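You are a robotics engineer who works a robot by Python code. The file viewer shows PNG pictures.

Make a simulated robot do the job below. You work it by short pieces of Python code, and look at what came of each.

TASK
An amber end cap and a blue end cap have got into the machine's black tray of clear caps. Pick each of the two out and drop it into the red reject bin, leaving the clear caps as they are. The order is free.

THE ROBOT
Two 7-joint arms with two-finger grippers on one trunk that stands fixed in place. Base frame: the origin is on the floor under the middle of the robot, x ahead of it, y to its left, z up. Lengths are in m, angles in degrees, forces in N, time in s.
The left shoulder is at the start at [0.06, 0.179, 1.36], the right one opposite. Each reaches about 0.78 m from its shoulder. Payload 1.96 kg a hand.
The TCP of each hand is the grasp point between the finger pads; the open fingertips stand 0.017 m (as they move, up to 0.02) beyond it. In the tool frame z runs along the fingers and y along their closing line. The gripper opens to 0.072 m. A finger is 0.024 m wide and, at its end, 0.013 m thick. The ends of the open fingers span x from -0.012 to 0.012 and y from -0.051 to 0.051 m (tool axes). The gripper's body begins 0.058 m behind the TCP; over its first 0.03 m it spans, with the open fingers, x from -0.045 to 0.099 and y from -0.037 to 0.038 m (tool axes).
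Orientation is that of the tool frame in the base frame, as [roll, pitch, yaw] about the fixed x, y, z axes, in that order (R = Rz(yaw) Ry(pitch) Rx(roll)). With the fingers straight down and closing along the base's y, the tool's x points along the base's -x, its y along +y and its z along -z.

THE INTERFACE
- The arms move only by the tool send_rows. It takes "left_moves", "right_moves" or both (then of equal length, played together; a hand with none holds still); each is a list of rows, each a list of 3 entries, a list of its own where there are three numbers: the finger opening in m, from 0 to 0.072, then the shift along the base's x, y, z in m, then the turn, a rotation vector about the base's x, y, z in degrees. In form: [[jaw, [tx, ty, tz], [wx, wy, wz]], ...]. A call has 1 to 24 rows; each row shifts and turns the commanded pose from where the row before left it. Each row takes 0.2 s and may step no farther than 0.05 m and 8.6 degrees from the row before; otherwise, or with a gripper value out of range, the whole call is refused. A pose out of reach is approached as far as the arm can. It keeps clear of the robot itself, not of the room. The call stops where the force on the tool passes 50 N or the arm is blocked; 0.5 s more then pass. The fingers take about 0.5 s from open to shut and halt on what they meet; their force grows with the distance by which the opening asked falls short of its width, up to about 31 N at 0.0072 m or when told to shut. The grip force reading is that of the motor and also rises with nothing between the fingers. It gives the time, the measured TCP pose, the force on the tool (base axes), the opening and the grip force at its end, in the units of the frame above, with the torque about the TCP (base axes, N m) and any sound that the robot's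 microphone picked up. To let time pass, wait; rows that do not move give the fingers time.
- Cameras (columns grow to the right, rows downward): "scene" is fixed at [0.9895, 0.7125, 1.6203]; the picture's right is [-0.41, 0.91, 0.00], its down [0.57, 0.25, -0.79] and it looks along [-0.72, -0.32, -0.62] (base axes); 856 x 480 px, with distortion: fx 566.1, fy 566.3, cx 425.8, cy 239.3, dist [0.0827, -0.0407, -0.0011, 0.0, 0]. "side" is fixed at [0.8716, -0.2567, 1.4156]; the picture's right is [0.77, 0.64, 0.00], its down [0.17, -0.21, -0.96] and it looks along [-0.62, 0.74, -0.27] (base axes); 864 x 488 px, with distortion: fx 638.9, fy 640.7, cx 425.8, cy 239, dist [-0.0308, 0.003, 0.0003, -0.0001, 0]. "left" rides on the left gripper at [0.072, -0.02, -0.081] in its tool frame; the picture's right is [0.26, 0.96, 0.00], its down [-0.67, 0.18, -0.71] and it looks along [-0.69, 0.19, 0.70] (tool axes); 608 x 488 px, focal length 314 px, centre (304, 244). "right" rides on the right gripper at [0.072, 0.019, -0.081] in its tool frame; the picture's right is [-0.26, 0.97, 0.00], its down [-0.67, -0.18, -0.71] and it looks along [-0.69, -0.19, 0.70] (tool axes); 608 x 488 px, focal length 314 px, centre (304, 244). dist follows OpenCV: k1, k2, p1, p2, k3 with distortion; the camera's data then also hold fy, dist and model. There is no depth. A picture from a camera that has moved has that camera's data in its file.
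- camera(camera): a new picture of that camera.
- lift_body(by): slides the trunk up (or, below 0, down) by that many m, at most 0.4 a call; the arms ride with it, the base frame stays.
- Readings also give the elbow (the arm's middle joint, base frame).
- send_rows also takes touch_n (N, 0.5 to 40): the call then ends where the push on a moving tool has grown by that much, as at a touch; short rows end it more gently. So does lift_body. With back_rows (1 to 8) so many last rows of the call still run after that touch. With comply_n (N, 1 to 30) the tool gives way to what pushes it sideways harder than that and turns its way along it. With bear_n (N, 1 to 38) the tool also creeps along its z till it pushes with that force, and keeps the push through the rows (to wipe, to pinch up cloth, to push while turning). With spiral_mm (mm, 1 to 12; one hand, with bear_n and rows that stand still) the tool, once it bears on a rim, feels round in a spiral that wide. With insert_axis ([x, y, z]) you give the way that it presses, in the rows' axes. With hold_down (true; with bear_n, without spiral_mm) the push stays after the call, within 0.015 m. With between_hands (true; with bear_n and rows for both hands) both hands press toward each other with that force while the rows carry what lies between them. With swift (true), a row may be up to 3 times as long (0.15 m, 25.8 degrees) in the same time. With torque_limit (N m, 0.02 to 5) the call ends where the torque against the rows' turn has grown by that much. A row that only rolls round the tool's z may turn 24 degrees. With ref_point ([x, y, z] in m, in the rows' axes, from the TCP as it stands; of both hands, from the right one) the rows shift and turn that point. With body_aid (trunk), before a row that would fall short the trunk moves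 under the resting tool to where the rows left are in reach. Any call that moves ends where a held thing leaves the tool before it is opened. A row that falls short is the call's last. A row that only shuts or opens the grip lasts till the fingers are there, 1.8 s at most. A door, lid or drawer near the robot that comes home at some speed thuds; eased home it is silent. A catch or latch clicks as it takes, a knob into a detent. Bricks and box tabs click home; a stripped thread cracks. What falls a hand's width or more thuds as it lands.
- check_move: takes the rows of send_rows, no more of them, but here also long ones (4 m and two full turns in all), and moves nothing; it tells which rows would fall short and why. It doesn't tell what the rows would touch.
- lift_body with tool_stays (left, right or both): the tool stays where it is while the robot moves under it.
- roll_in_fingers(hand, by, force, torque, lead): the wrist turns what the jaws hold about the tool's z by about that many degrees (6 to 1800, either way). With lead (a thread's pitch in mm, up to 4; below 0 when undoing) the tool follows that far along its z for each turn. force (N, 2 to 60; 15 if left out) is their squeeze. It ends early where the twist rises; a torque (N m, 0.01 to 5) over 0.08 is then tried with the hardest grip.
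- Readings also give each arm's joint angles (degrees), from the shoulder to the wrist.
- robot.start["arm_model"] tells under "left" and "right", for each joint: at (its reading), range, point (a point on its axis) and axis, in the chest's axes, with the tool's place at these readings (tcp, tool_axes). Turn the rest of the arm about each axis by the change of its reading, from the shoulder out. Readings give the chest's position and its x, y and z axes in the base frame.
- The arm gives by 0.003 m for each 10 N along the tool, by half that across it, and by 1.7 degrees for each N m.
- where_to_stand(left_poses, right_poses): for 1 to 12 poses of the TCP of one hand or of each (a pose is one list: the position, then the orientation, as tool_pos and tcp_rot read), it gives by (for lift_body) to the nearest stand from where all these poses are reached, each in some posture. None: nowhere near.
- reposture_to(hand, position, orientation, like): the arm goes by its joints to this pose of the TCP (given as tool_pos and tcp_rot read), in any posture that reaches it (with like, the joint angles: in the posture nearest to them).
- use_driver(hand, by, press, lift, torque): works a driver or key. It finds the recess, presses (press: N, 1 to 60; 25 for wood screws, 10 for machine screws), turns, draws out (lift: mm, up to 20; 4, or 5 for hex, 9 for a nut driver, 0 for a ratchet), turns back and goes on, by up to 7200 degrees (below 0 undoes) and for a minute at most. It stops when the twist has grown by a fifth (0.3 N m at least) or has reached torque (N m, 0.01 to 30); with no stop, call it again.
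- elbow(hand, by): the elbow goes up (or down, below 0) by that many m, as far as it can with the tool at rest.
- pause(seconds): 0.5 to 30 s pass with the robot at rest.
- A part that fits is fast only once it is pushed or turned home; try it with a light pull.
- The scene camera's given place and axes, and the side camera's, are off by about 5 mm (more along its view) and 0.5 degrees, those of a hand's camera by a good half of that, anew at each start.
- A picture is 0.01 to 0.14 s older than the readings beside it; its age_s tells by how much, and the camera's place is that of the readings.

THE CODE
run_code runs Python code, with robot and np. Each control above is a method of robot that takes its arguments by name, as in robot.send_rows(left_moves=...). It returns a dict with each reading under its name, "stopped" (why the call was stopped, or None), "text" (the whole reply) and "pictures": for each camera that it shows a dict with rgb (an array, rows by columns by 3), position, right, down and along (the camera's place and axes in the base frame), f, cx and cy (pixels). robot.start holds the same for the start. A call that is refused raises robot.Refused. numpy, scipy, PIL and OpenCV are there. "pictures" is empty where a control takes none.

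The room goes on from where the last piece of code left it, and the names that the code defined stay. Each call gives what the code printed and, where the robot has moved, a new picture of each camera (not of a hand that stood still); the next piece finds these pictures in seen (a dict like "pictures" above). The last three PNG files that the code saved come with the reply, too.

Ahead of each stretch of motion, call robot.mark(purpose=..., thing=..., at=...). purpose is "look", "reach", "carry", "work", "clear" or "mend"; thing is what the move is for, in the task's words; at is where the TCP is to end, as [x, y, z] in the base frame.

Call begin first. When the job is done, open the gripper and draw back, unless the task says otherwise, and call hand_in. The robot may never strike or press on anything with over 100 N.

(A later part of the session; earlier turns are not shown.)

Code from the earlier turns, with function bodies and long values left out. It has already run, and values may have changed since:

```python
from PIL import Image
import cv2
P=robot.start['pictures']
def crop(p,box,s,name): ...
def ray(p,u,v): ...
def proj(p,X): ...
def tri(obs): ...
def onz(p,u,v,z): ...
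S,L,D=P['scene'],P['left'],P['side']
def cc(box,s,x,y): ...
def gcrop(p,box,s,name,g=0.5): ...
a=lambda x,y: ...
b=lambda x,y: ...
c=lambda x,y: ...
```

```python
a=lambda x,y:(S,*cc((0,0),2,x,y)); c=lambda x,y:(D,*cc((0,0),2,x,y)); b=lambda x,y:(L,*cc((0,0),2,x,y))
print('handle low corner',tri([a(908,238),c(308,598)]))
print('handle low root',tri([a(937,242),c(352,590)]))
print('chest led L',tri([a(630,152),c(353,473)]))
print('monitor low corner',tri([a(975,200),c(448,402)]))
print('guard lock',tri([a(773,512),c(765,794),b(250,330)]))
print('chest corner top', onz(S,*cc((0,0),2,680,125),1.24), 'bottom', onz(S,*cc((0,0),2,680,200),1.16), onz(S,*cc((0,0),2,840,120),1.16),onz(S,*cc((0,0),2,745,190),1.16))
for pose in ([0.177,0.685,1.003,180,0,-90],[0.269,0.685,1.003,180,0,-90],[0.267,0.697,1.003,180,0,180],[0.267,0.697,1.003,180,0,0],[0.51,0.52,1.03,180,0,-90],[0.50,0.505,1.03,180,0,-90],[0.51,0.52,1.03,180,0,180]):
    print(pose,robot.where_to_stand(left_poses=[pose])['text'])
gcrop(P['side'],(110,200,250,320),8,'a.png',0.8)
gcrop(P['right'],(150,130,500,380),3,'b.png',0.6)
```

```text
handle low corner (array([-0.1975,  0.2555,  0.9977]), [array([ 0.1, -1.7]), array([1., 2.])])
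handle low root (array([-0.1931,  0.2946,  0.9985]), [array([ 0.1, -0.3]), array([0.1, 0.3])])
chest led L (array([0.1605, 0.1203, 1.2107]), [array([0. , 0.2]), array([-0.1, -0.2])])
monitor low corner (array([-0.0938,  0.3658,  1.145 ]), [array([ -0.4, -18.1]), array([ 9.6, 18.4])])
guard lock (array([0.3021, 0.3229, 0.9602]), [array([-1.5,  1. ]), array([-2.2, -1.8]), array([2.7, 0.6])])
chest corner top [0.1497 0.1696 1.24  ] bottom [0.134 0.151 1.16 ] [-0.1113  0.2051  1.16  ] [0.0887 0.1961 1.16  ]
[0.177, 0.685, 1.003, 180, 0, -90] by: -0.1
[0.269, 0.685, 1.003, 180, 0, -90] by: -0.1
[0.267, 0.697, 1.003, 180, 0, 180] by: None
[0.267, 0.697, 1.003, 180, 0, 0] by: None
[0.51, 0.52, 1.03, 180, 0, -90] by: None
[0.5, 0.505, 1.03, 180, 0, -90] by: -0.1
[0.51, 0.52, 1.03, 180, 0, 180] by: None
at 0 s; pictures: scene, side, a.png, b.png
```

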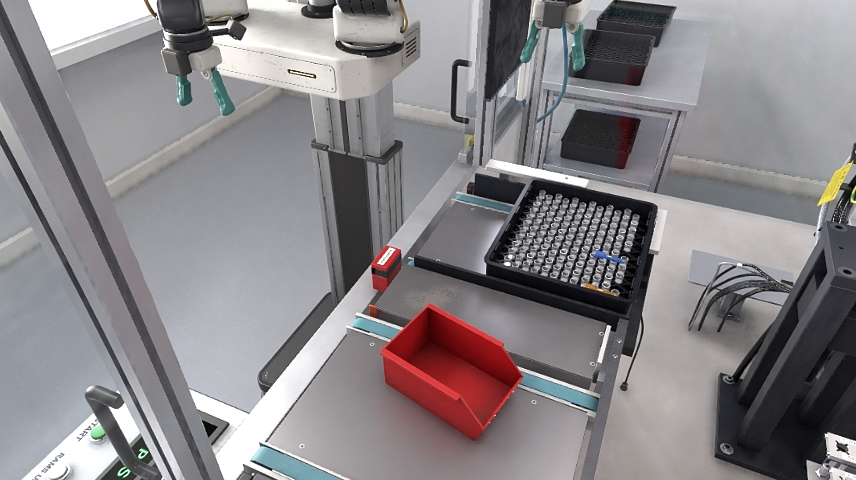

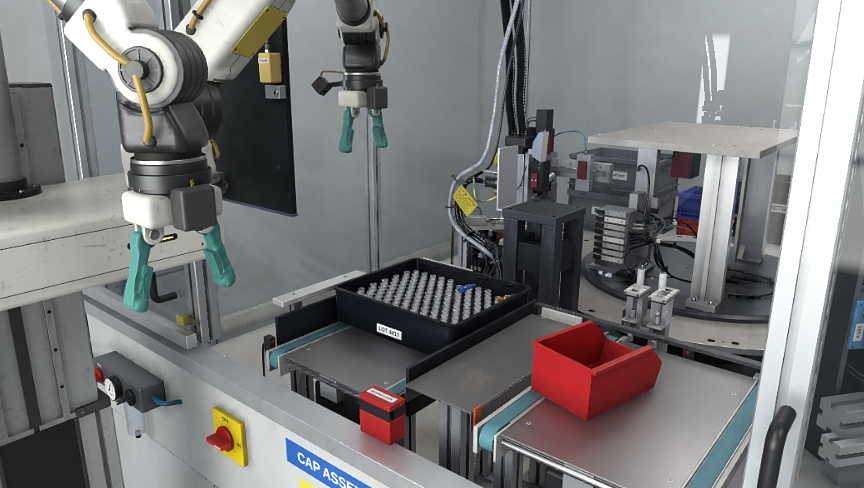

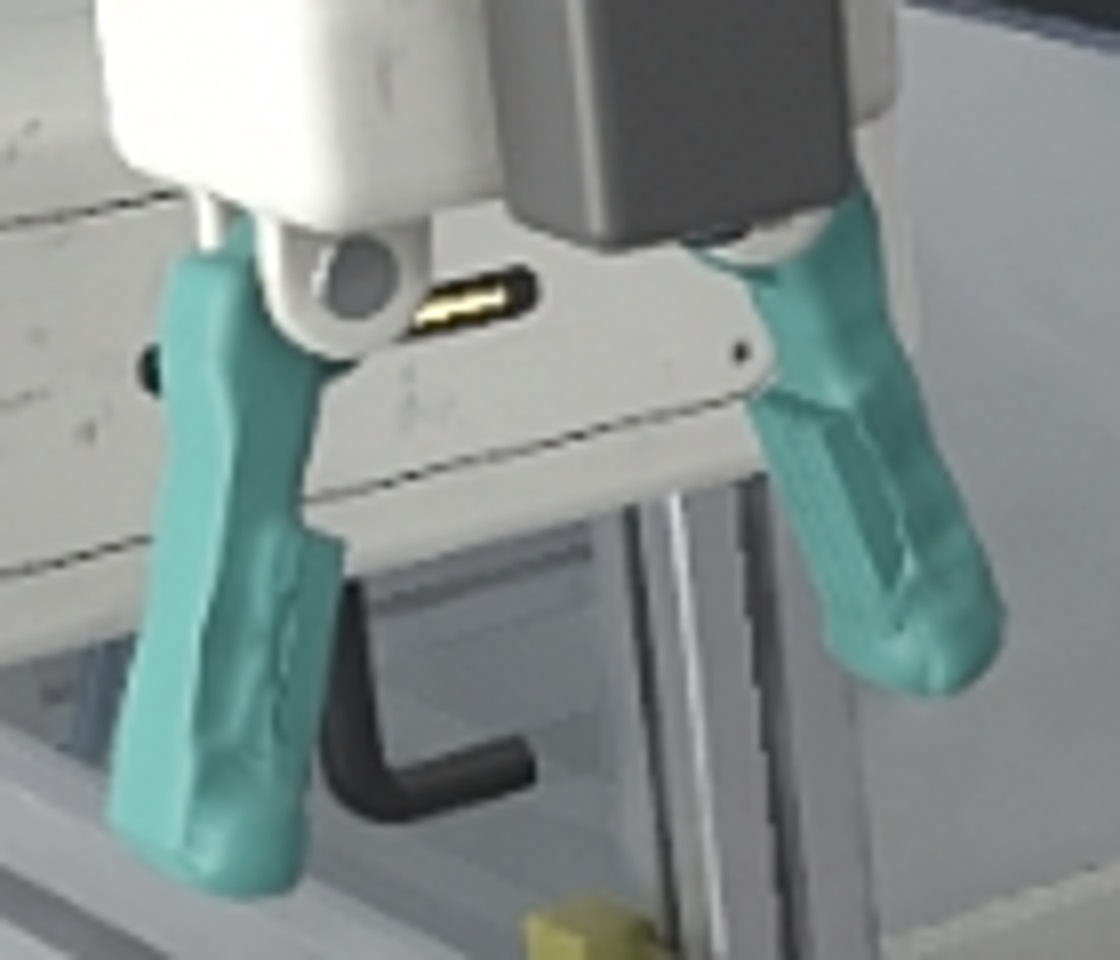

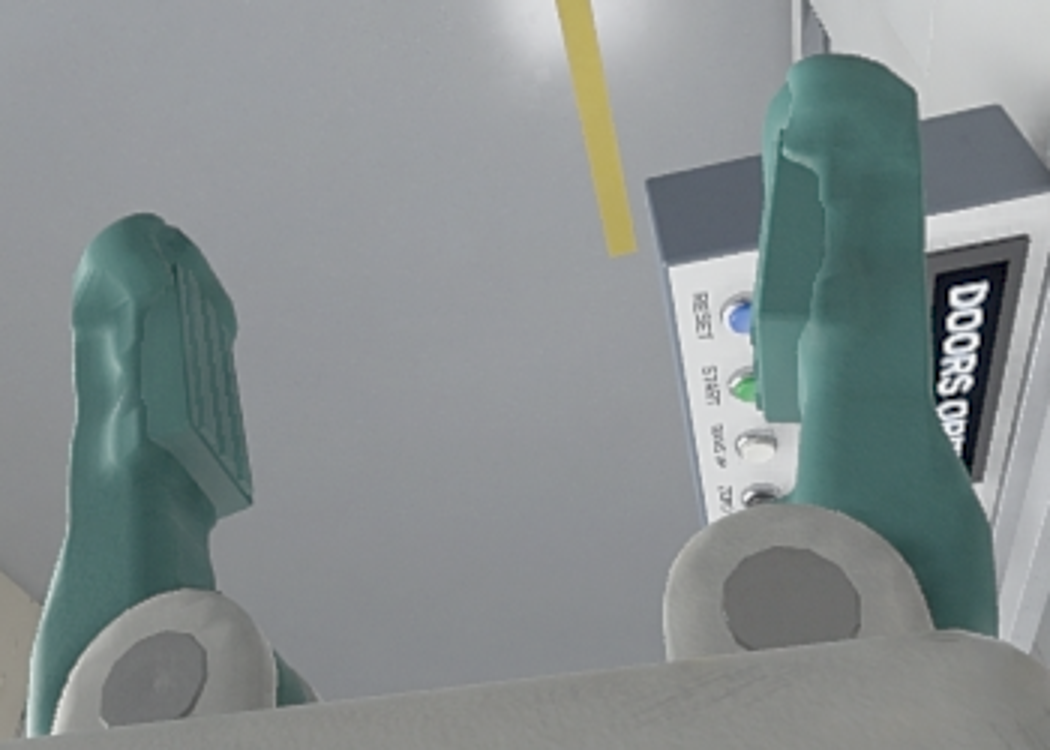

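```python
print(tri([a(975,202),c(590,430)]))
print(tri([a(1040,130),c(590,430)]))
print(tri([a(1040,130),c(448,402)]))
for z in (1.24,1.25,1.26): print('chest rear', onz(S,*cc((0,0),2,838,42),z))
gcrop(P['scene'],(420,0,620,200),5,'a.png',0.8)
from scipy.spatial.transform import Rotation as R
from scipy.spatial.transform import Slerp
AM=robot.start['arm_model']['left']
def fk(q):
    T=np.eye(4);pts=[]
    for i in range(7):
        ax=np.array(AM['axis'][i]);ax/=np.linalg.norm(ax);p=np.array(AM['point'][i])
        pts.append((T@np.r_[p,1])[:3])
        Rm=R.from_rotvec(ax*np.radians(q[i]-AM['at'][i])).as_matrix()
        M=np.eye(4);M[:3,:3]=Rm;M[:3,3]=p-Rm@p;T=T@M
    return pts,(T@np.r_[AM['tcp'],1])[:3],T[:3,:3]@np.array(AM['tool_axes']).T
for e in (2,10,20,30,40):
    q=list(AM['at']);q[3]=e;pts,_,_=fk(q);print(e,np.linalg.norm(pts[5]-pts[1]))
```

```text
(array([0.0266, 0.4079, 1.1626]), [array([ 0.1, -0.6]), array([0.3, 0.6])])
(array([-0.0373,  0.4459,  1.1783]), [array([-2. , 17.9]), array([ -6.2, -17.1])])
(array([-0.1848,  0.4075,  1.1566]), [array([ 0.1, -1. ]), array([0.4, 1. ])])
chest rear [-0.1136  0.2024  1.24  ]
chest rear [-0.0846  0.2158  1.25  ]
chest rear [-0.0556  0.2292  1.26  ]
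2 0.584211525308169
10 0.5869096391912026
20 0.5862825463144777
30 0.5812174343339528
40 0.5717534865779902
at 0 s; pictures: a.png
```

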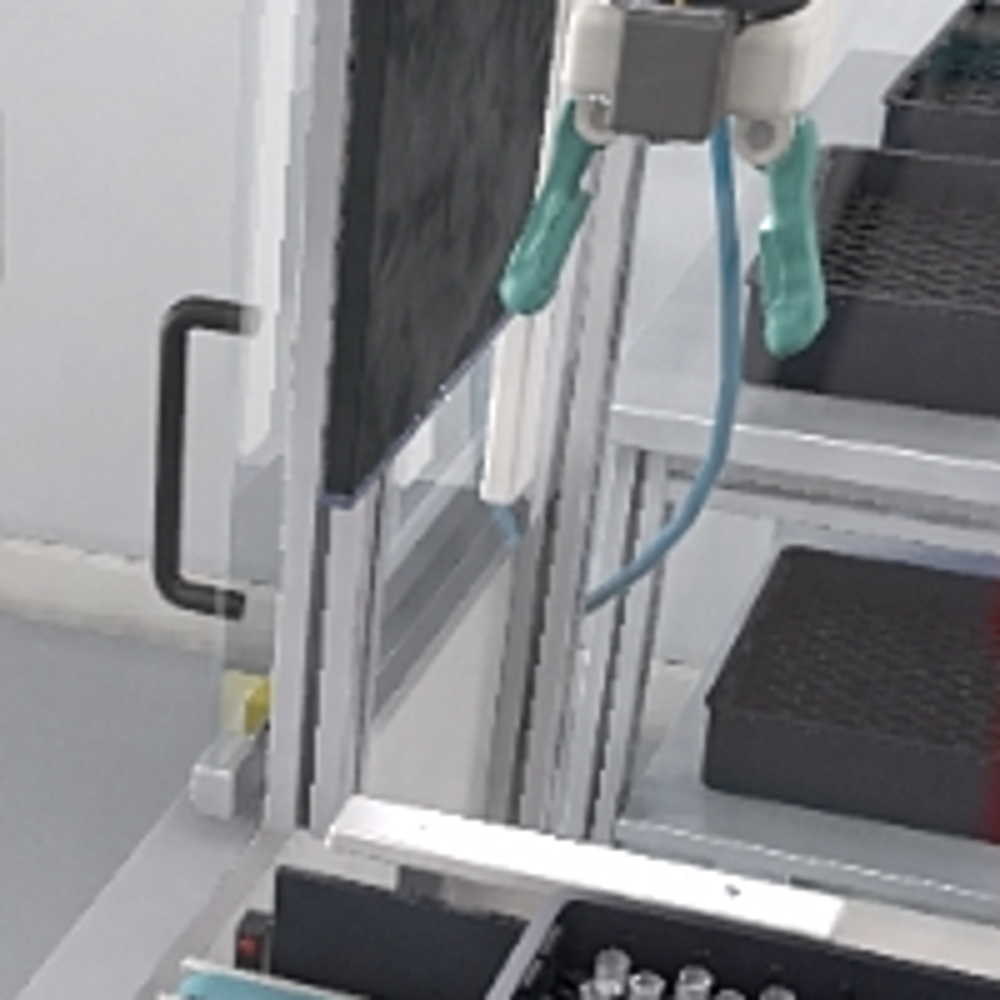

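```python
robot.mark(purpose='reach',thing='blue end cap',at=[0.177,0.685,1.005])
st=robot.lift_body(by=-0.13)
print(st['text'])
def Rot(rpy): return R.from_euler('xyz',rpy,degrees=True)
def cur(): return np.array(st['left_tool_pos']),Rot(st['left_tcp_rot'])
def mkrows(p0,R0,ps,Rs,js):
    rows=[];p=np.array(p0);Rc=R0
    for q,Rn,j in zip(ps,Rs,js):
        rows.append([float(j),[float(x) for x in (np.array(q)-p)],[float(x) for x in np.degrees((Rn*Rc.inv()).as_rotvec())]])
        p=np.array(q);Rc=Rn
    return rows
def ease(n,ramp=2):
    w=np.array([min(1,(i+1)/(ramp+1),(n-i)/(ramp+1)) for i in range(n)]);return np.cumsum(w)/w.sum()
def line(p1,R1,j0,j1,n,ramp=2):
    p0,R0=cur();s=np.clip(ease(n,ramp),0,1);sl=Slerp([0,1],R.concatenate([R0,R1]))
    return mkrows(p0,R0,[p0+(np.array(p1)-p0)*t for t in s],[sl(t) for t in s],[j0+(j1-j0)*t for t in s])
rows=line([0.177,0.683,1.06],Rot([180,0,-90]),0.072,0.03,14)
print(robot.check_move(left_moves=rows)['text'])
```

```text
clock: 2.2
left_tool_pos: [0.068, 0.5275, 1.1541]
left_tcp_rot: [-179.9, -0.2, 179.9]
left_force: [-1.0, -0.2, -0.3]
left_wrist_torque: [0.03, 0.03, -0.04]
left_width: 0.0719
left_finger_force: 0.1
left_joint angles: [17.3, 43.4, -89.7, 117.1, -133.2, -70.5, 53.5]
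left_elbow: [0.2294, 0.2685, 1.4257]
right_tool_pos: [0.3398, 0.0235, 1.0956]
right_tcp_rot: [-179.9, -0.1, 180.0]
right_force: [0.8, 0.0, 0.1]
right_wrist_torque: [-0.01, 0.03, 0.0]
right_width: 0.072
right_finger_force: 0.1
right_joint angles: [-30.6, 14.2, 5.4, 121.5, -1.9, 44.5, 37.2]
right_elbow: [0.1432, -0.1262, 1.4825]
trunk travel left (down, up): [-0.775, 0.215]
chest position: [0.0004, 0.0016, 1.2289]
chest axes: [[1.0, 0.0, -0.0007], [0.0, 1.0, -0.0014], [0.0007, 0.0014, 1.0]]
every row is in reach
at 2 s; pictures: scene, right, left, side
```

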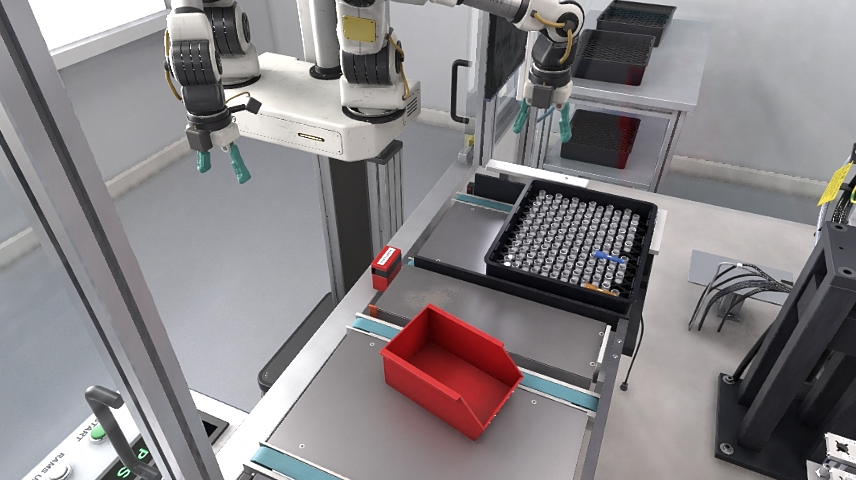

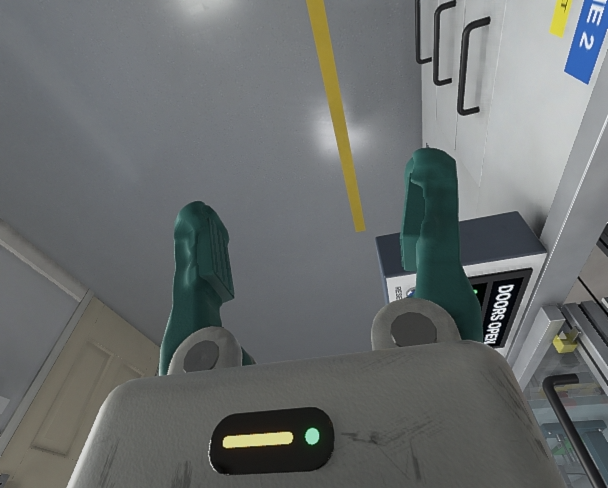

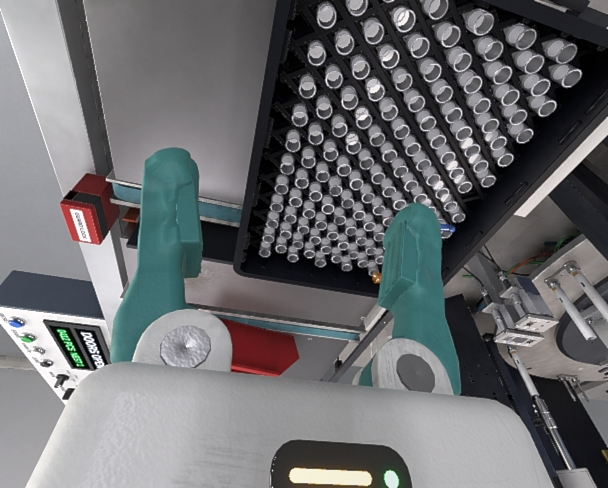

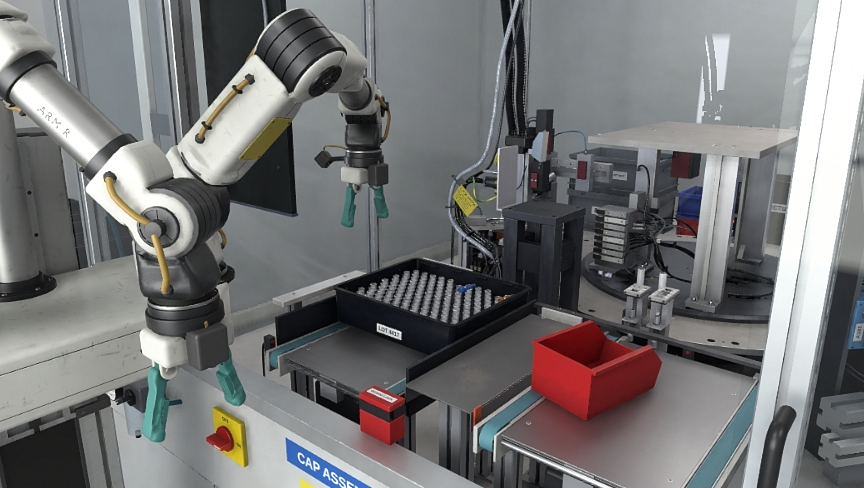

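```python
L1=seen['left'];S1=seen['scene'];D1=seen['side']
print('pillar corner',tri([a(1658,442),c(1003,416)]))
print('pillar corner2',tri([a(1672,555),c(1108,440)]))
print('tag',tri([a(1670,368),c(932,400)]))
print('tag',tri([a(1637,408),c(930,432)]))
rows=line([0.177,0.683,1.06],Rot([180,0,90]),0.072,0.03,14)
print(robot.check_move(left_moves=rows)['text'])
crop(L1,(230,0,608,320),3,'a.png')
```

```text
pillar corner (array([0.0635, 0.9871, 1.0794]), [array([ 0.1, -0.3]), array([0.1, 0.2])])
pillar corner2 (array([0.2029, 0.9868, 1.0737]), [array([-0.1,  0.6]), array([-0.2, -0.3])])
tag (array([-0.0536,  1.0035,  1.0811]), [array([-0.1,  0.7]), array([-0.2, -0.4])])
tag (array([-0.0485,  0.9941,  1.0419]), [array([0. , 0.1]), array([-0.1, -0.1])])
every row is in reach
at 2 s; pictures: scene, side, a.png
```

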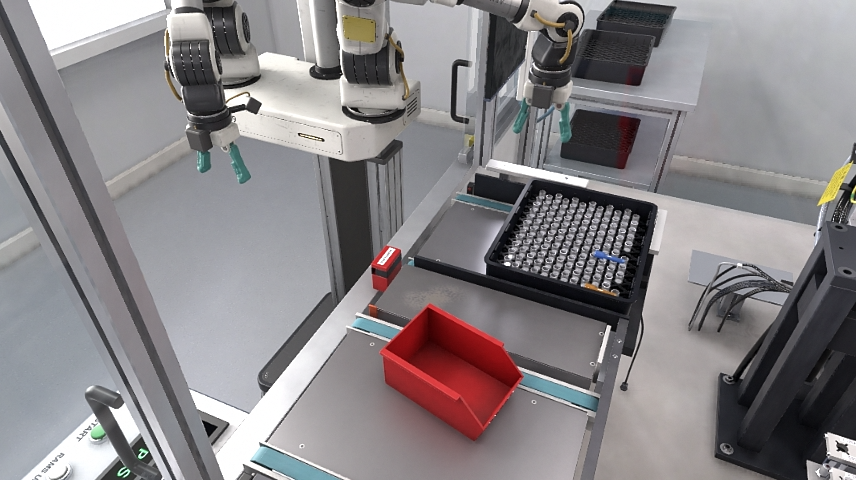

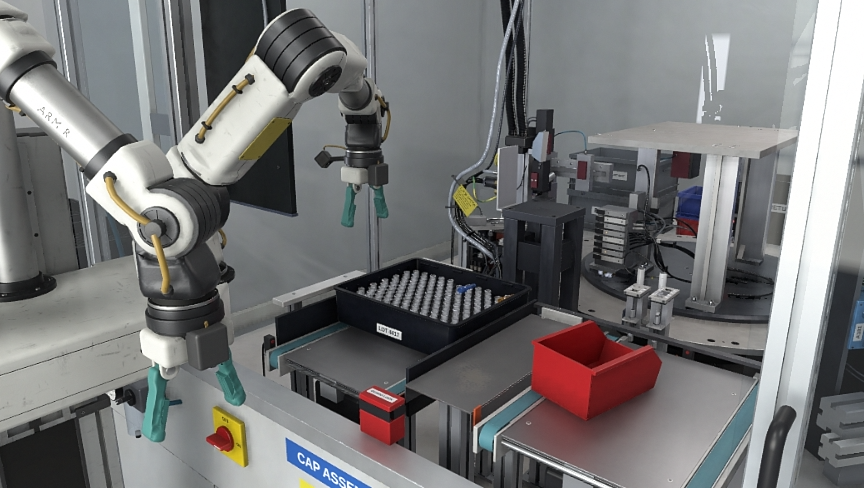

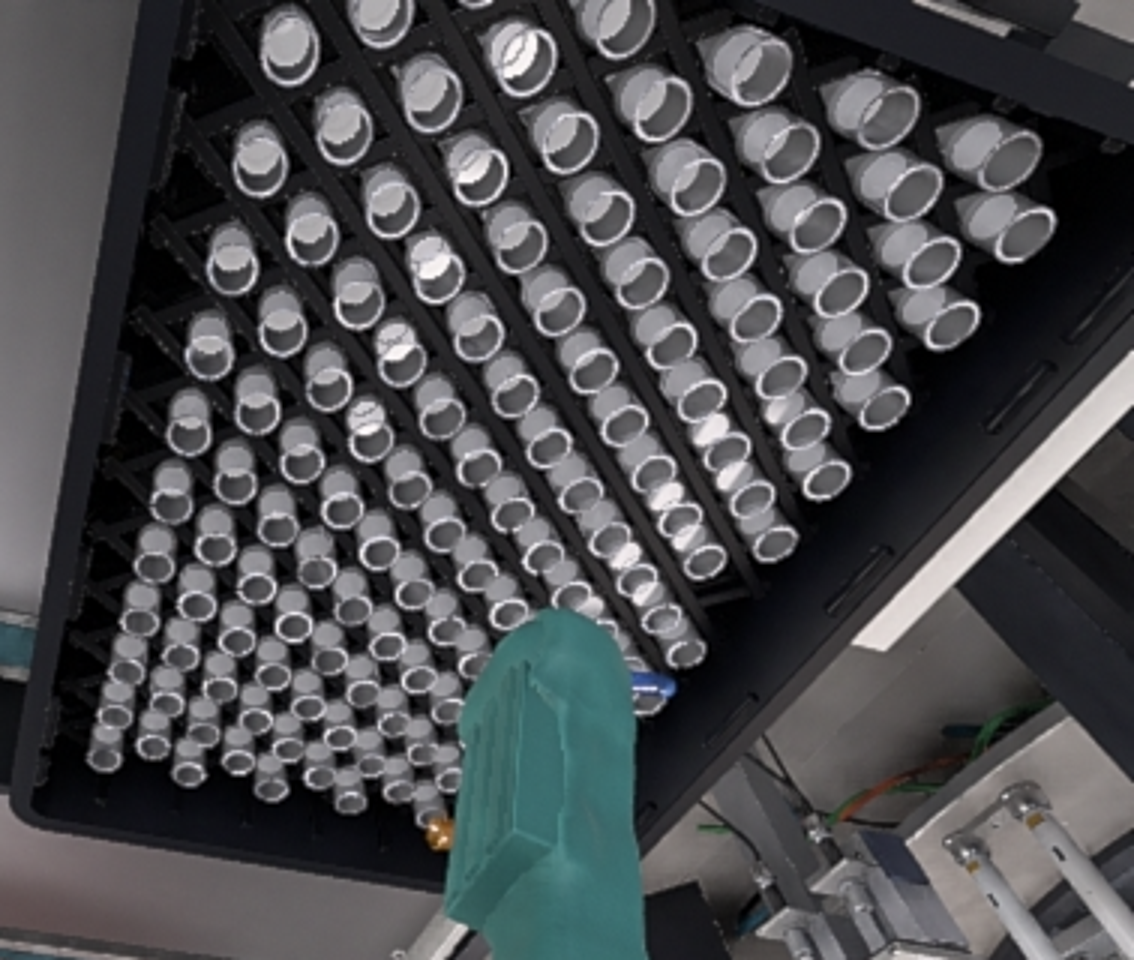

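```python
robot.mark(purpose='reach',thing='blue end cap',at=[0.177,0.683,1.05])
rows=line([0.177,0.683,1.05],Rot([180,0,90]),0.072,0.03,14)
st=robot.send_rows(left_moves=rows[:9]); print(st['left_elbow'],st['left_joint angles'],st['stopped'])
L2=robot.camera(camera='left')['pictures']['left']; st2=st
if st['left_elbow'][0]>0.15 and not st['stopped']:
    st=robot.send_rows(left_moves=rows[9:])
print(st['text'])
crop(L2,(0,0,608,488),2,'a.png')
```

```text
[0.2184, 0.3434, 1.3822] [38.8, 52.7, -60.0, 90.7, -130.9, -66.2, 9.7] None
clock: 6.7
left_tool_pos: [0.1771, 0.6822, 1.0508]
left_tcp_rot: [179.9, 0.4, 90.4]
left_force: [0.1, -0.3, 0.5]
left_wrist_torque: [0.01, -0.02, 0.01]
left_width: 0.031
left_finger_force: 0.1
left_joint angles: [48.1, 62.3, -51.2, 71.1, -131.9, -68.3, -10.4]
left_elbow: [0.2079, 0.381, 1.3369]
right_tool_pos: [0.3401, 0.0235, 1.0951]
right_tcp_rot: [-179.9, -0.1, 180.0]
right_force: [-0.2, 0.4, 0.3]
right_wrist_torque: [-0.01, -0.04, 0.01]
right_width: 0.072
right_finger_force: 0.1
right_joint angles: [-30.6, 14.2, 5.4, 121.6, -1.8, 44.4, 37.1]
right_elbow: [0.1432, -0.1262, 1.4825]
left joints allow a turn about the tool's z of: [170.0, -190.0]
trunk travel left (down, up): [-0.775, 0.215]
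chest position: [0.0006, 0.0015, 1.2289]
chest axes: [[1.0, 0.0, -0.001], [0.0, 1.0, -0.002], [0.001, 0.002, 1.0]]
at 7 s; pictures: scene, left, side, a.png
```

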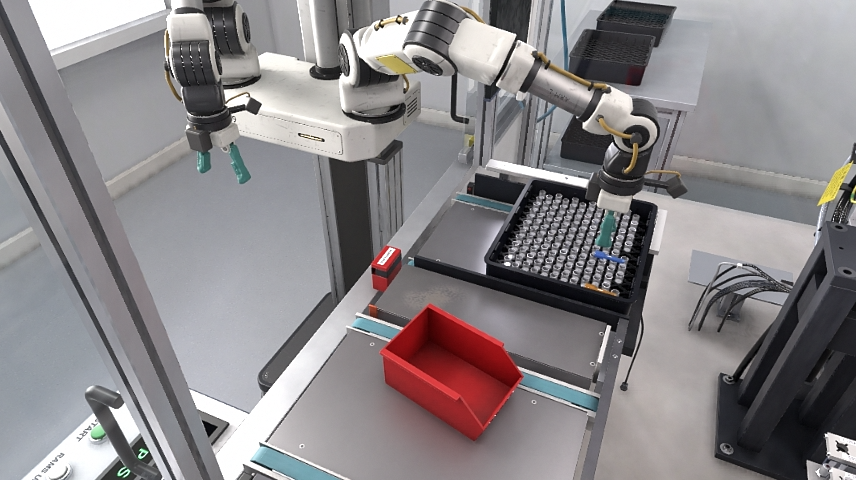

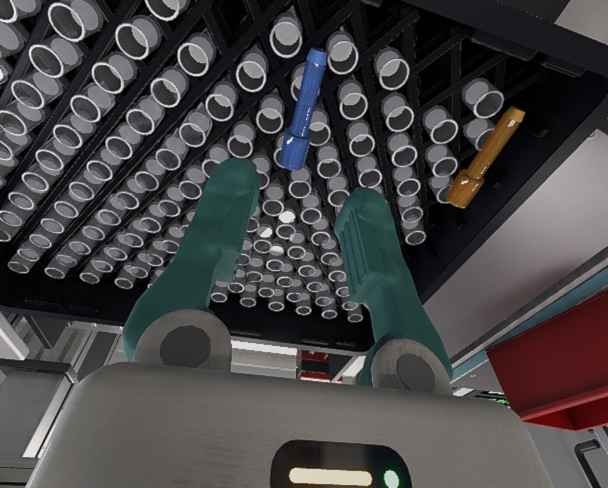

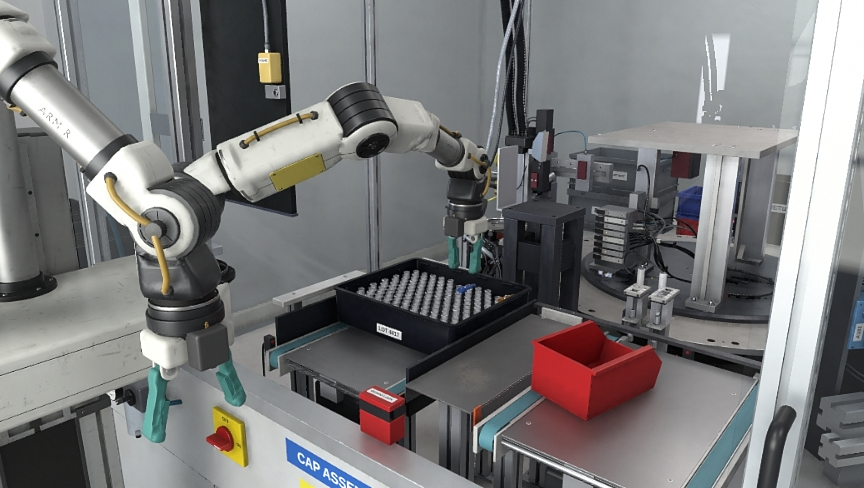

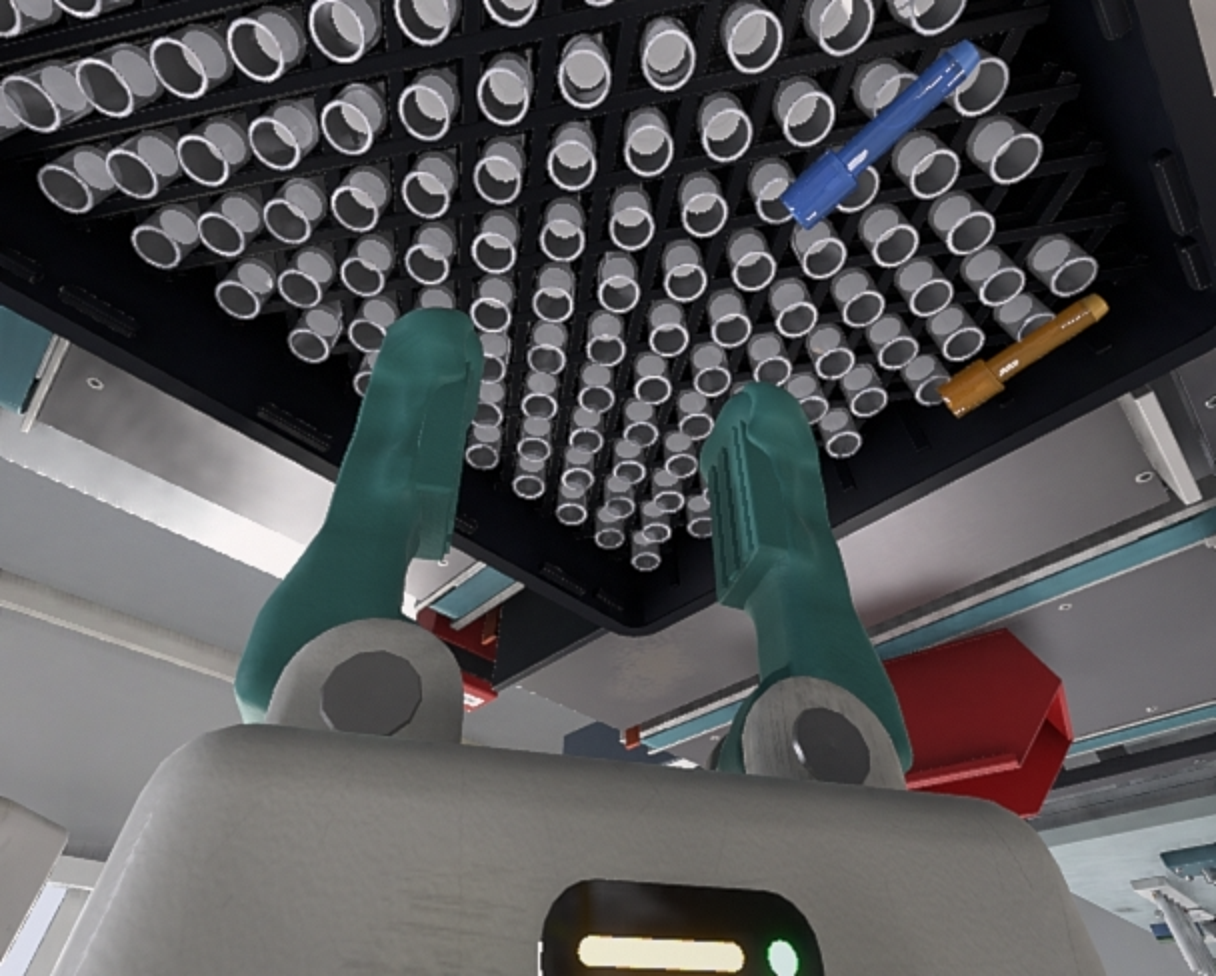

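```python
L3=seen['left'];S3=seen['scene'];D3=seen['side'];st3=st
def avg(cam,n=6):
    ps=[robot.camera(camera=cam)['pictures'][cam] for _ in range(n)]
    p=dict(ps[-1]);p['rgb']=np.mean([q['rgb'].astype(float) for q in ps],0).round().astype(np.uint8);return p
L3b=avg('left',3)
print({k:v for k,v in L3.items() if k!='rgb'});print({k:v for k,v in L3b.items() if k!='rgb'});print({k:v for k,v in L2.items() if k!='rgb'});print(st2['left_tool_pos'],st2['left_tcp_rot'])
gcrop(L3b,(200,10,420,230),5,'a.png',0.6)
gcrop(L3b,(388,20,608,260),5,'b.png',0.45)
gcrop(L2,(368,0,608,240),5,'c.png',0.45)
```

```text
{'position': array([0.1554, 0.7541, 1.1295]), 'right': array([ 0.9632,  0.2688, -0.0028]), 'down': array([ 0.1887, -0.6687,  0.7192]), 'along': array([ 0.1915, -0.6933, -0.6948]), 'f': 314.4, 'cx': 304.0, 'cy': 244.0, 'age_s': 0.03}
{'position': array([0.1554, 0.7541, 1.1295]), 'right': array([ 0.9632,  0.2688, -0.0028]), 'down': array([ 0.1887, -0.6687,  0.7192]), 'along': array([ 0.1915, -0.6933, -0.6948]), 'f': 314.4, 'cx': 304.0, 'cy': 244.0, 'age_s': 0.03}
{'position': array([0.0887, 0.6826, 1.1639]), 'right': array([0.706 , 0.7083, 0.0022]), 'down': array([ 0.4916, -0.4922,  0.7185]), 'along': array([ 0.5099, -0.5062, -0.6955]), 'f': 314.4, 'cx': 304.0, 'cy': 244.0, 'age_s': 0.036}
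[0.1405, 0.631, 1.0833] [179.9, 0.2, 119.9]
at 7 s; pictures: a.png, b.png, c.png
```

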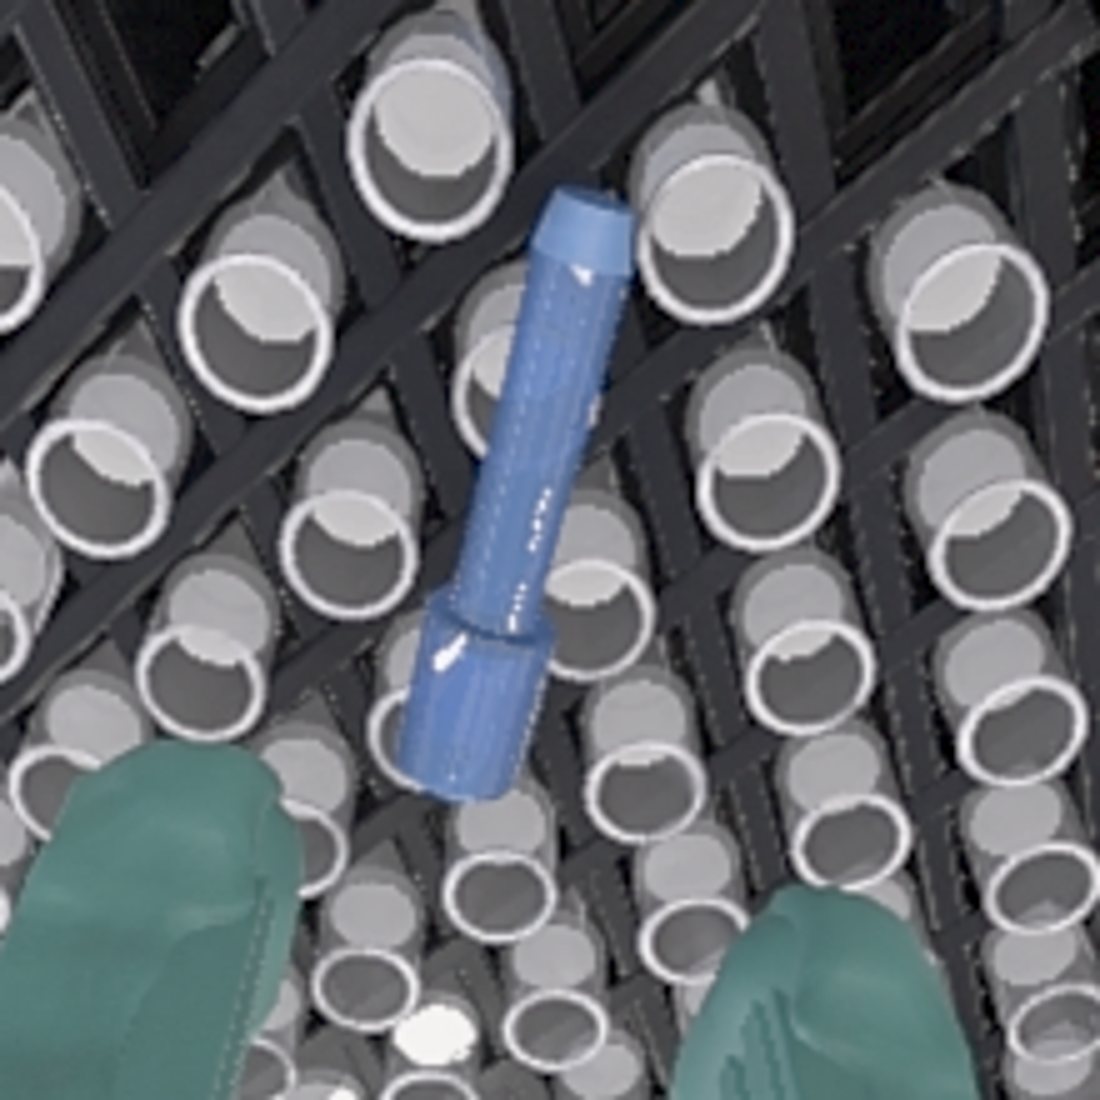

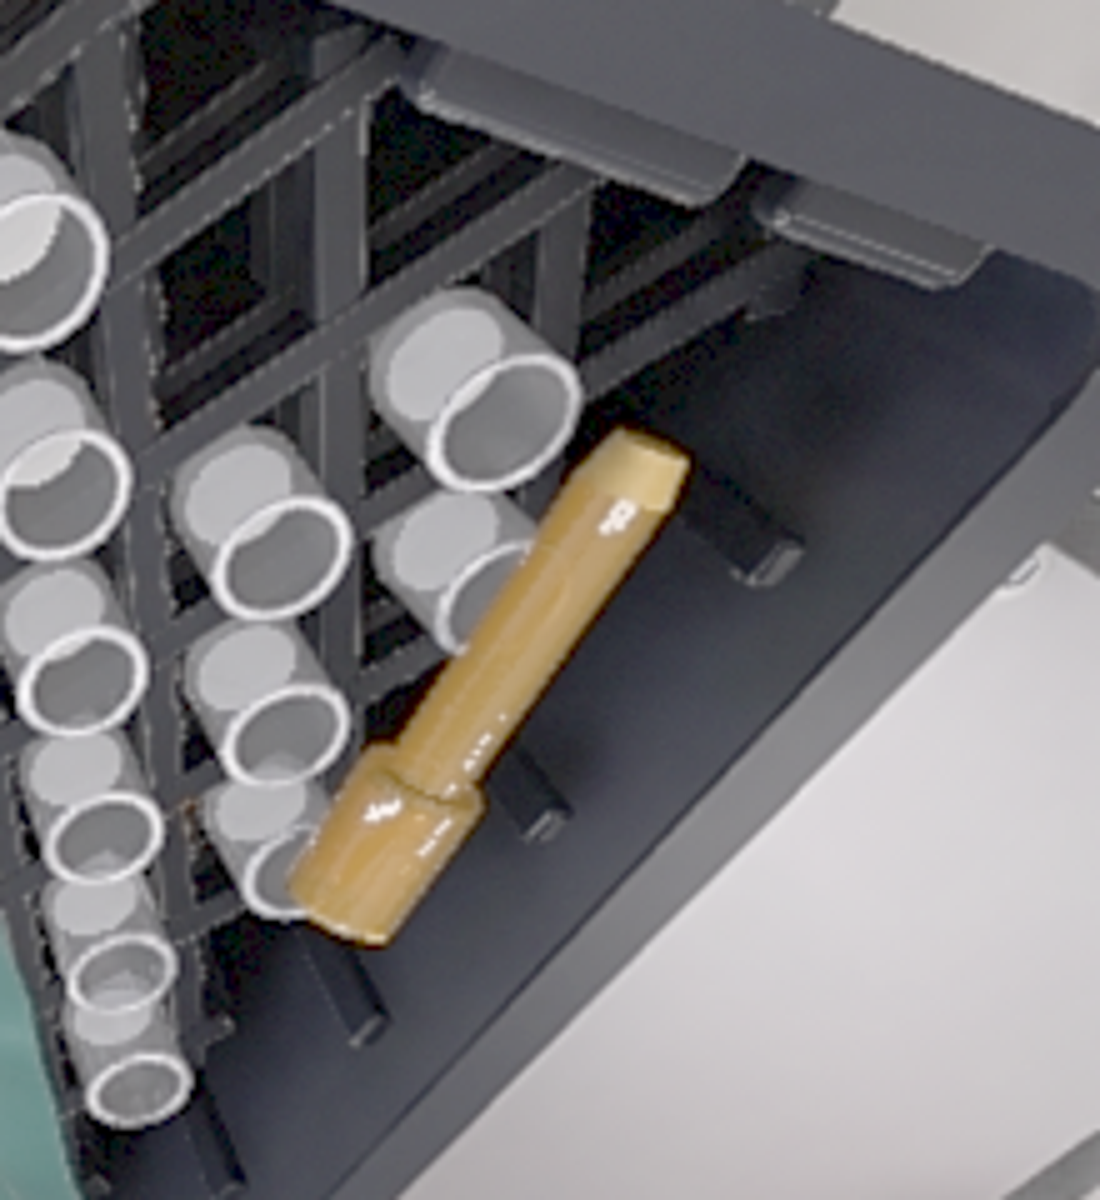

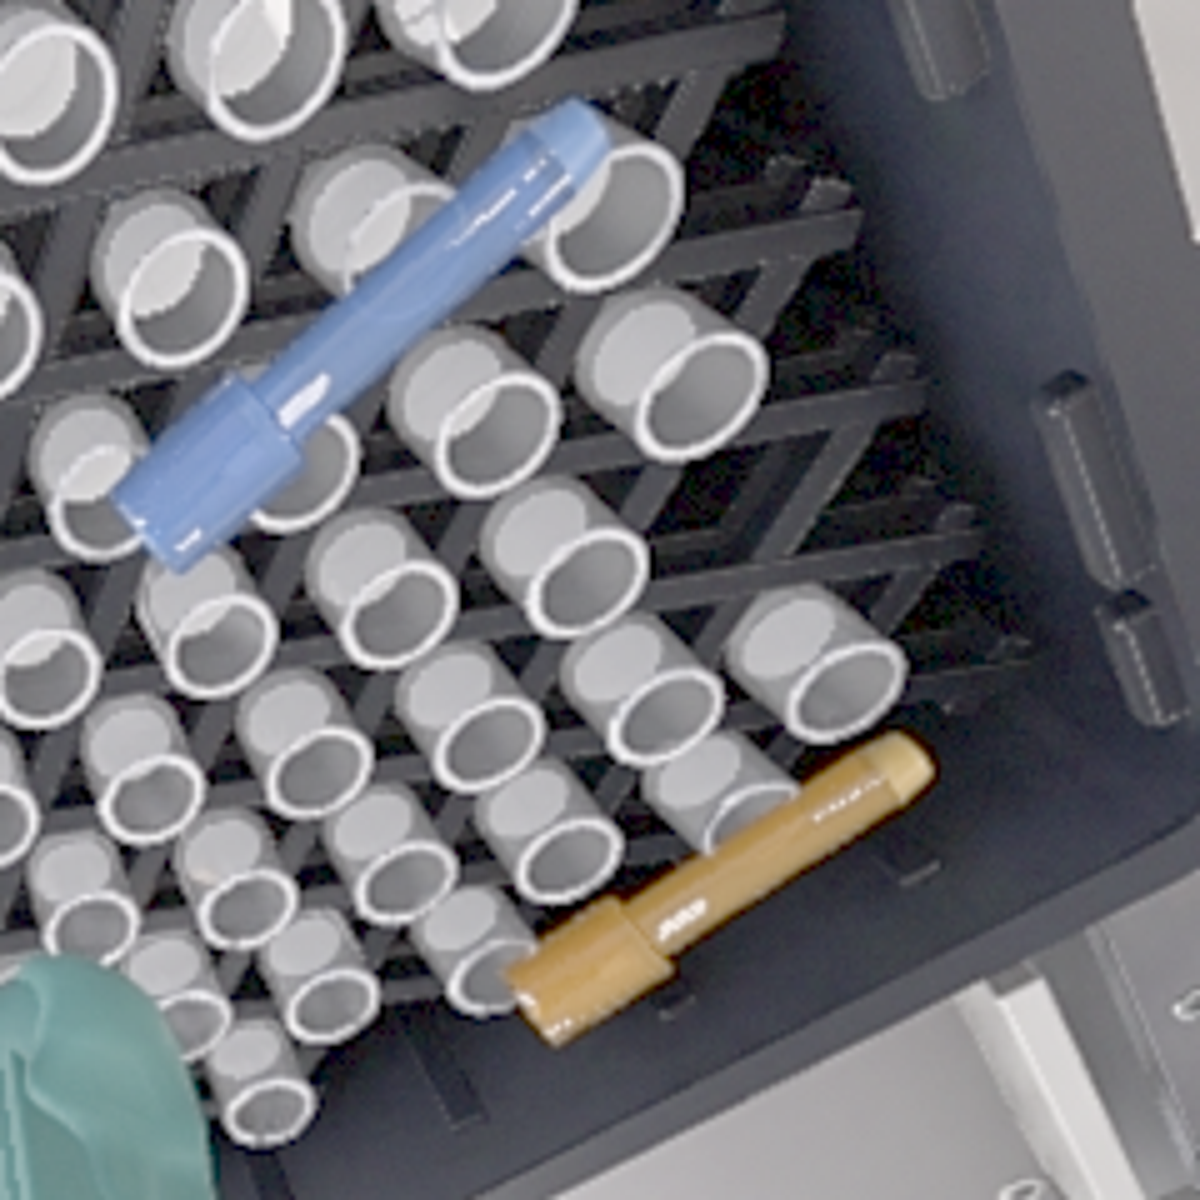

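```python
A3=lambda x,y:(L3b,*cc((200,10),5,x,y)); B3=lambda x,y:(L3b,*cc((388,20),5,x,y)); C2=lambda x,y:(L2,*cc((368,0),5,x,y))
pts=[]
for o in ([A3(714,238),C2(614,215)],[A3(971,322),C2(702,397)],[A3(767,482),C2(497,435)],[A3(1000,543),C2(586,584)],[B3(503,423),C2(846,691)],[B3(283,557),C2(665,716)],[B3(138,1090),C2(268,1109)],[A3(348,554),C2(183,297)]):
    X,e=tri(o);print(X,e);pts.append(X)
```

```text
[0.1821 0.7191 0.985 ] [array([2.2, 4.2]), array([ 0.8, -4.3])]
[0.2056 0.7189 0.9846] [array([2.1, 4. ]), array([ 0.5, -3.9])]
[0.1938 0.7017 0.9849] [array([2. , 3.5]), array([ 0.2, -3.7])]
[0.2177 0.7019 0.9835] [array([2. , 3.4]), array([ 0. , -3.4])]
[0.2541 0.7188 0.9829] [array([1.9, 3.1]), array([-0.1, -2.8])]
[0.2422 0.7018 0.9825] [array([1.8, 2.8]), array([-0.2, -2.6])]
[0.265  0.6333 0.9838] [array([1.1, 1.5]), array([-0.4, -1.4])]
[0.1582 0.6851 0.9856] [array([2.2, 3.3]), array([ 0.2, -4. ])]
at 7 s; pictures: none, as the robot has not moved
```

```python
from scipy.ndimage import map_coordinates, gaussian_filter
from scipy.optimize import least_squares, minimize
def camR(p):
    M=np.array([p['right'],p['down'],p['along']]).T
    return R.from_matrix(M).as_matrix()
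def projN(p,X):
    c=(np.atleast_2d(X)-p['position'])@np.array([p['right'],p['down'],p['along']]).T
    if 'dist' in p:
        K=np.array([[p['f'],0,p['cx']],[0,p['fy'],p['cy']],[0,0,1]])
        return cv2.projectPoints(c.reshape(-1,1,3),np.zeros(3),np.zeros(3),K,np.array(p['dist'],float))[0][:,0]
    return np.c_[p['cx']+p['f']*c[:,0]/c[:,2],p['cy']+p['f']*c[:,1]/c[:,2]]
def adj(p,x):
    q=dict(p);M=camR(p);q['position']=p['position']+M@x[:3];M=M@R.from_rotvec(x[3:6]).as_matrix()
    q['right'],q['down'],q['along']=M.T;return q
lat=np.array([[0.182+0.024*k+0.012*(r%2),0.719-0.017*r,0.984] for r in range(12) for k in range(-7,4) if not(r%2==0 and k==-7)])
th=np.linspace(0,2*np.pi,40,endpoint=False);circ=np.c_[np.cos(th),np.sin(th),0*th]
def detect(p,rng=7):
    g=p['rgb'].astype(float).min(2);out=[]
    for i,X in enumerate(lat):
        c=projN(p,X)[0]
        r0=projN(p,X+0.0058*circ);r1=projN(p,X+0.0044*circ);r2=projN(p,X+0.0072*circ)
        if r2.min()<2 or r2[:,0].max()>605 or r2[:,1].max()>360: continue
        def sc(d):
            f=lambda r:map_coordinates(g,[r[:,1]+d[1],r[:,0]+d[0]],order=1,mode='nearest')
            v=f(r0)-np.maximum(f(r1),f(r2));return np.mean(np.clip(v,-50,50))
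        best=max(((sc((dx,dy)),dx,dy) for dx in range(-rng,rng+1) for dy in range(-rng,rng+1)))
        m=minimize(lambda d:-sc(d),best[1:],method='Nelder-Mead',options=dict(xatol=0.03,fatol=0.05,initial_simplex=np.array(best[1:])+np.array([[0,0],[.5,0],[0,.5]])))
        if -m.fun>18: out.append((i,*(c+m.x),-m.fun))
    return np.array(out)
def fitcam(p,rng=7):
    q=p
    for r_ in (rng,2):
        d=detect(q,r_);idx=d[:,0].astype(int)
        s=least_squares(lambda x:(projN(adj(p,x),lat[idx])-d[:,1:3]).ravel(),np.zeros(6),loss='soft_l1',f_scale=0.4)
        q=adj(p,s.x)
    print(len(d),'rms',np.sqrt(np.mean(s.fun**2)).round(2),'med',np.median(abs(s.fun)).round(2),'dpos mm',1000*(q['position']-p['position']),'drot',np.degrees(camR(p)@s.x[3:]))
    return q,d
cams=[L,L1,L2,L3b]
fits=[fitcam(p) for p in cams]
```

```text
107 rms 0.37 med 0.23 dpos mm [-14.6768   5.4347   3.7116] drot [-0.8824 -1.124  -0.4579]
104 rms 0.46 med 0.3 dpos mm [-10.8751   2.1993   1.9999] drot [-0.4644 -0.7259 -0.321 ]
84 rms 1.06 med 0.45 dpos mm [-4.6068 -0.2348  1.3444] drot [ 0.7002 -0.4157 -0.2005]
90 rms 0.9 med 0.44 dpos mm [ 1.1479 -1.8835  3.4654] drot [ 1.0337 -0.057  -0.283 ]
at 7 s; pictures: none, as the robot has not moved
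```

```python
lat0=lat.copy()
def latf(l):
    d=lat0-[0.182,0.719,0.984]
    d=d*[1+l[4],1+l[5],1]
    return R.from_rotvec([l[6],l[7],l[3]]).apply(d)+[0.182,0.719,0.984]+l[:3]
def ba(cams,dets,verbose=True):
    n=len(cams)
    def un(x):
        l=x[:8];h=x[8:14];qs=[]
        for i,p in enumerate(cams):
            q=adj(adj(p,h),x[15+6*i:21+6*i]);q['f']=p['f']*(1+x[14]);qs.append(q)
        return latf(l),qs
    def res(x):
        la,qs=un(x);r=[]
        for q,d in zip(qs,dets):
            e=(projN(q,la[d[:,0].astype(int)])-d[:,1:3]).ravel()/0.4
            r.append(np.sign(e)*np.sqrt(2*(np.sqrt(1+e*e)-1)))
        r.append(x[6:8]/0.001);r.append(x[8:11]/0.003);r.append(x[11:14]/np.radians(0.35));r.append([x[14]/0.003])
        for i in range(n): r.append(x[15+6*i:18+6*i]/0.0007);r.append(x[18+6*i:21+6*i]/np.radians(0.15))
        return np.concatenate(r)
    s=least_squares(res,np.zeros(15+6*n),x_scale=0.001)
    x=s.x;la,qs=un(x)
    sd=np.sqrt(np.diag(np.linalg.inv(s.jac.T@s.jac)))
    if verbose:
        print('lat',x[:8],'sd',sd[:3]);print('handeye',x[8:11]*1000,np.degrees(x[11:14]),'sd',sd[8:11]*1000,'f',x[14])
        for i,(q,d) in enumerate(zip(qs,dets)):
            e=projN(q,la[d[:,0].astype(int)])-d[:,1:3]
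            print(i,x[15+6*i:18+6*i]*1000,np.degrees(x[18+6*i:21+6*i]),'med',np.median(abs(e)).round(2))
    return x,la,qs
dets=[f[1] for f in fits]
x,la,qs=ba(cams,dets)
lat=la;dets=[detect(q,2) for q in qs]
x,la,qs=ba(cams,dets);lat=la
def overlay(p,q,curves,box,s,name,g=0.6):
    r=(255*(p['rgb']/255.)**g).astype(np.uint8)
    im=Image.fromarray(r).crop(box);im=np.array(im.resize((im.width*s,im.height*s),Image.BICUBIC))
    for cu in curves:
        uv=((projN(q,cu)+0.5-box[:2])*s)
        if np.abs(uv).max()<1e4: cv2.polylines(im,[np.round(uv*8).astype(np.int32)],True,(255,0,0),1,cv2.LINE_AA,3)
    Image.fromarray(im).save(name)
overlay(L3b,qs[3],[X+0.0058*circ for X in la],(0,0,608,380),2,'a.png')
```

```text
lat [ 0.0012  0.0021  0.0016  0.002  -0.0275 -0.0058 -0.0004 -0.0001] sd [0.0012 0.0011 0.0032]
handeye [ 1.6636 -0.7322 -0.8318] [0.0156 0.2498 0.1154] sd [1.2644 2.2864 2.2329] f 0.00296538690491733
0 [-0.5936  0.3743  0.1574] [-0.0204 -0.0519  0.0288] med 0.11
1 [ 0.4648 -0.0069 -0.0003] [-0.0783  0.0579  0.037 ] med 0.14
2 [-0.2662 -0.9777 -0.8018] [ 0.0782  0.0554 -0.0591] med 0.24
3 [0.4839 0.5722 0.6007] [ 0.0232 -0.0157  0.0145] med 0.25
lat [ 0.0011  0.0018  0.002   0.002  -0.0292 -0.0071 -0.0002 -0.0003] sd [0.0012 0.0011 0.0032]
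handeye [ 1.5507 -0.664  -0.7682] [-0.0113  0.2491  0.1179] sd [1.2642 2.287  2.2336] f 0.003653322692241017
0 [-0.5777  0.3658  0.1733] [ 0.0112 -0.0465  0.0295] med 0.11
1 [ 0.4438  0.0493 -0.013 ] [-0.0507  0.075   0.0431] med 0.13
2 [-0.2951 -0.9748 -0.9115] [ 0.0689  0.0429 -0.0521] med 0.22
3 [0.5117 0.5259 0.7104] [-0.0314 -0.0258  0.0012] med 0.22
at 7 s; pictures: a.png
```

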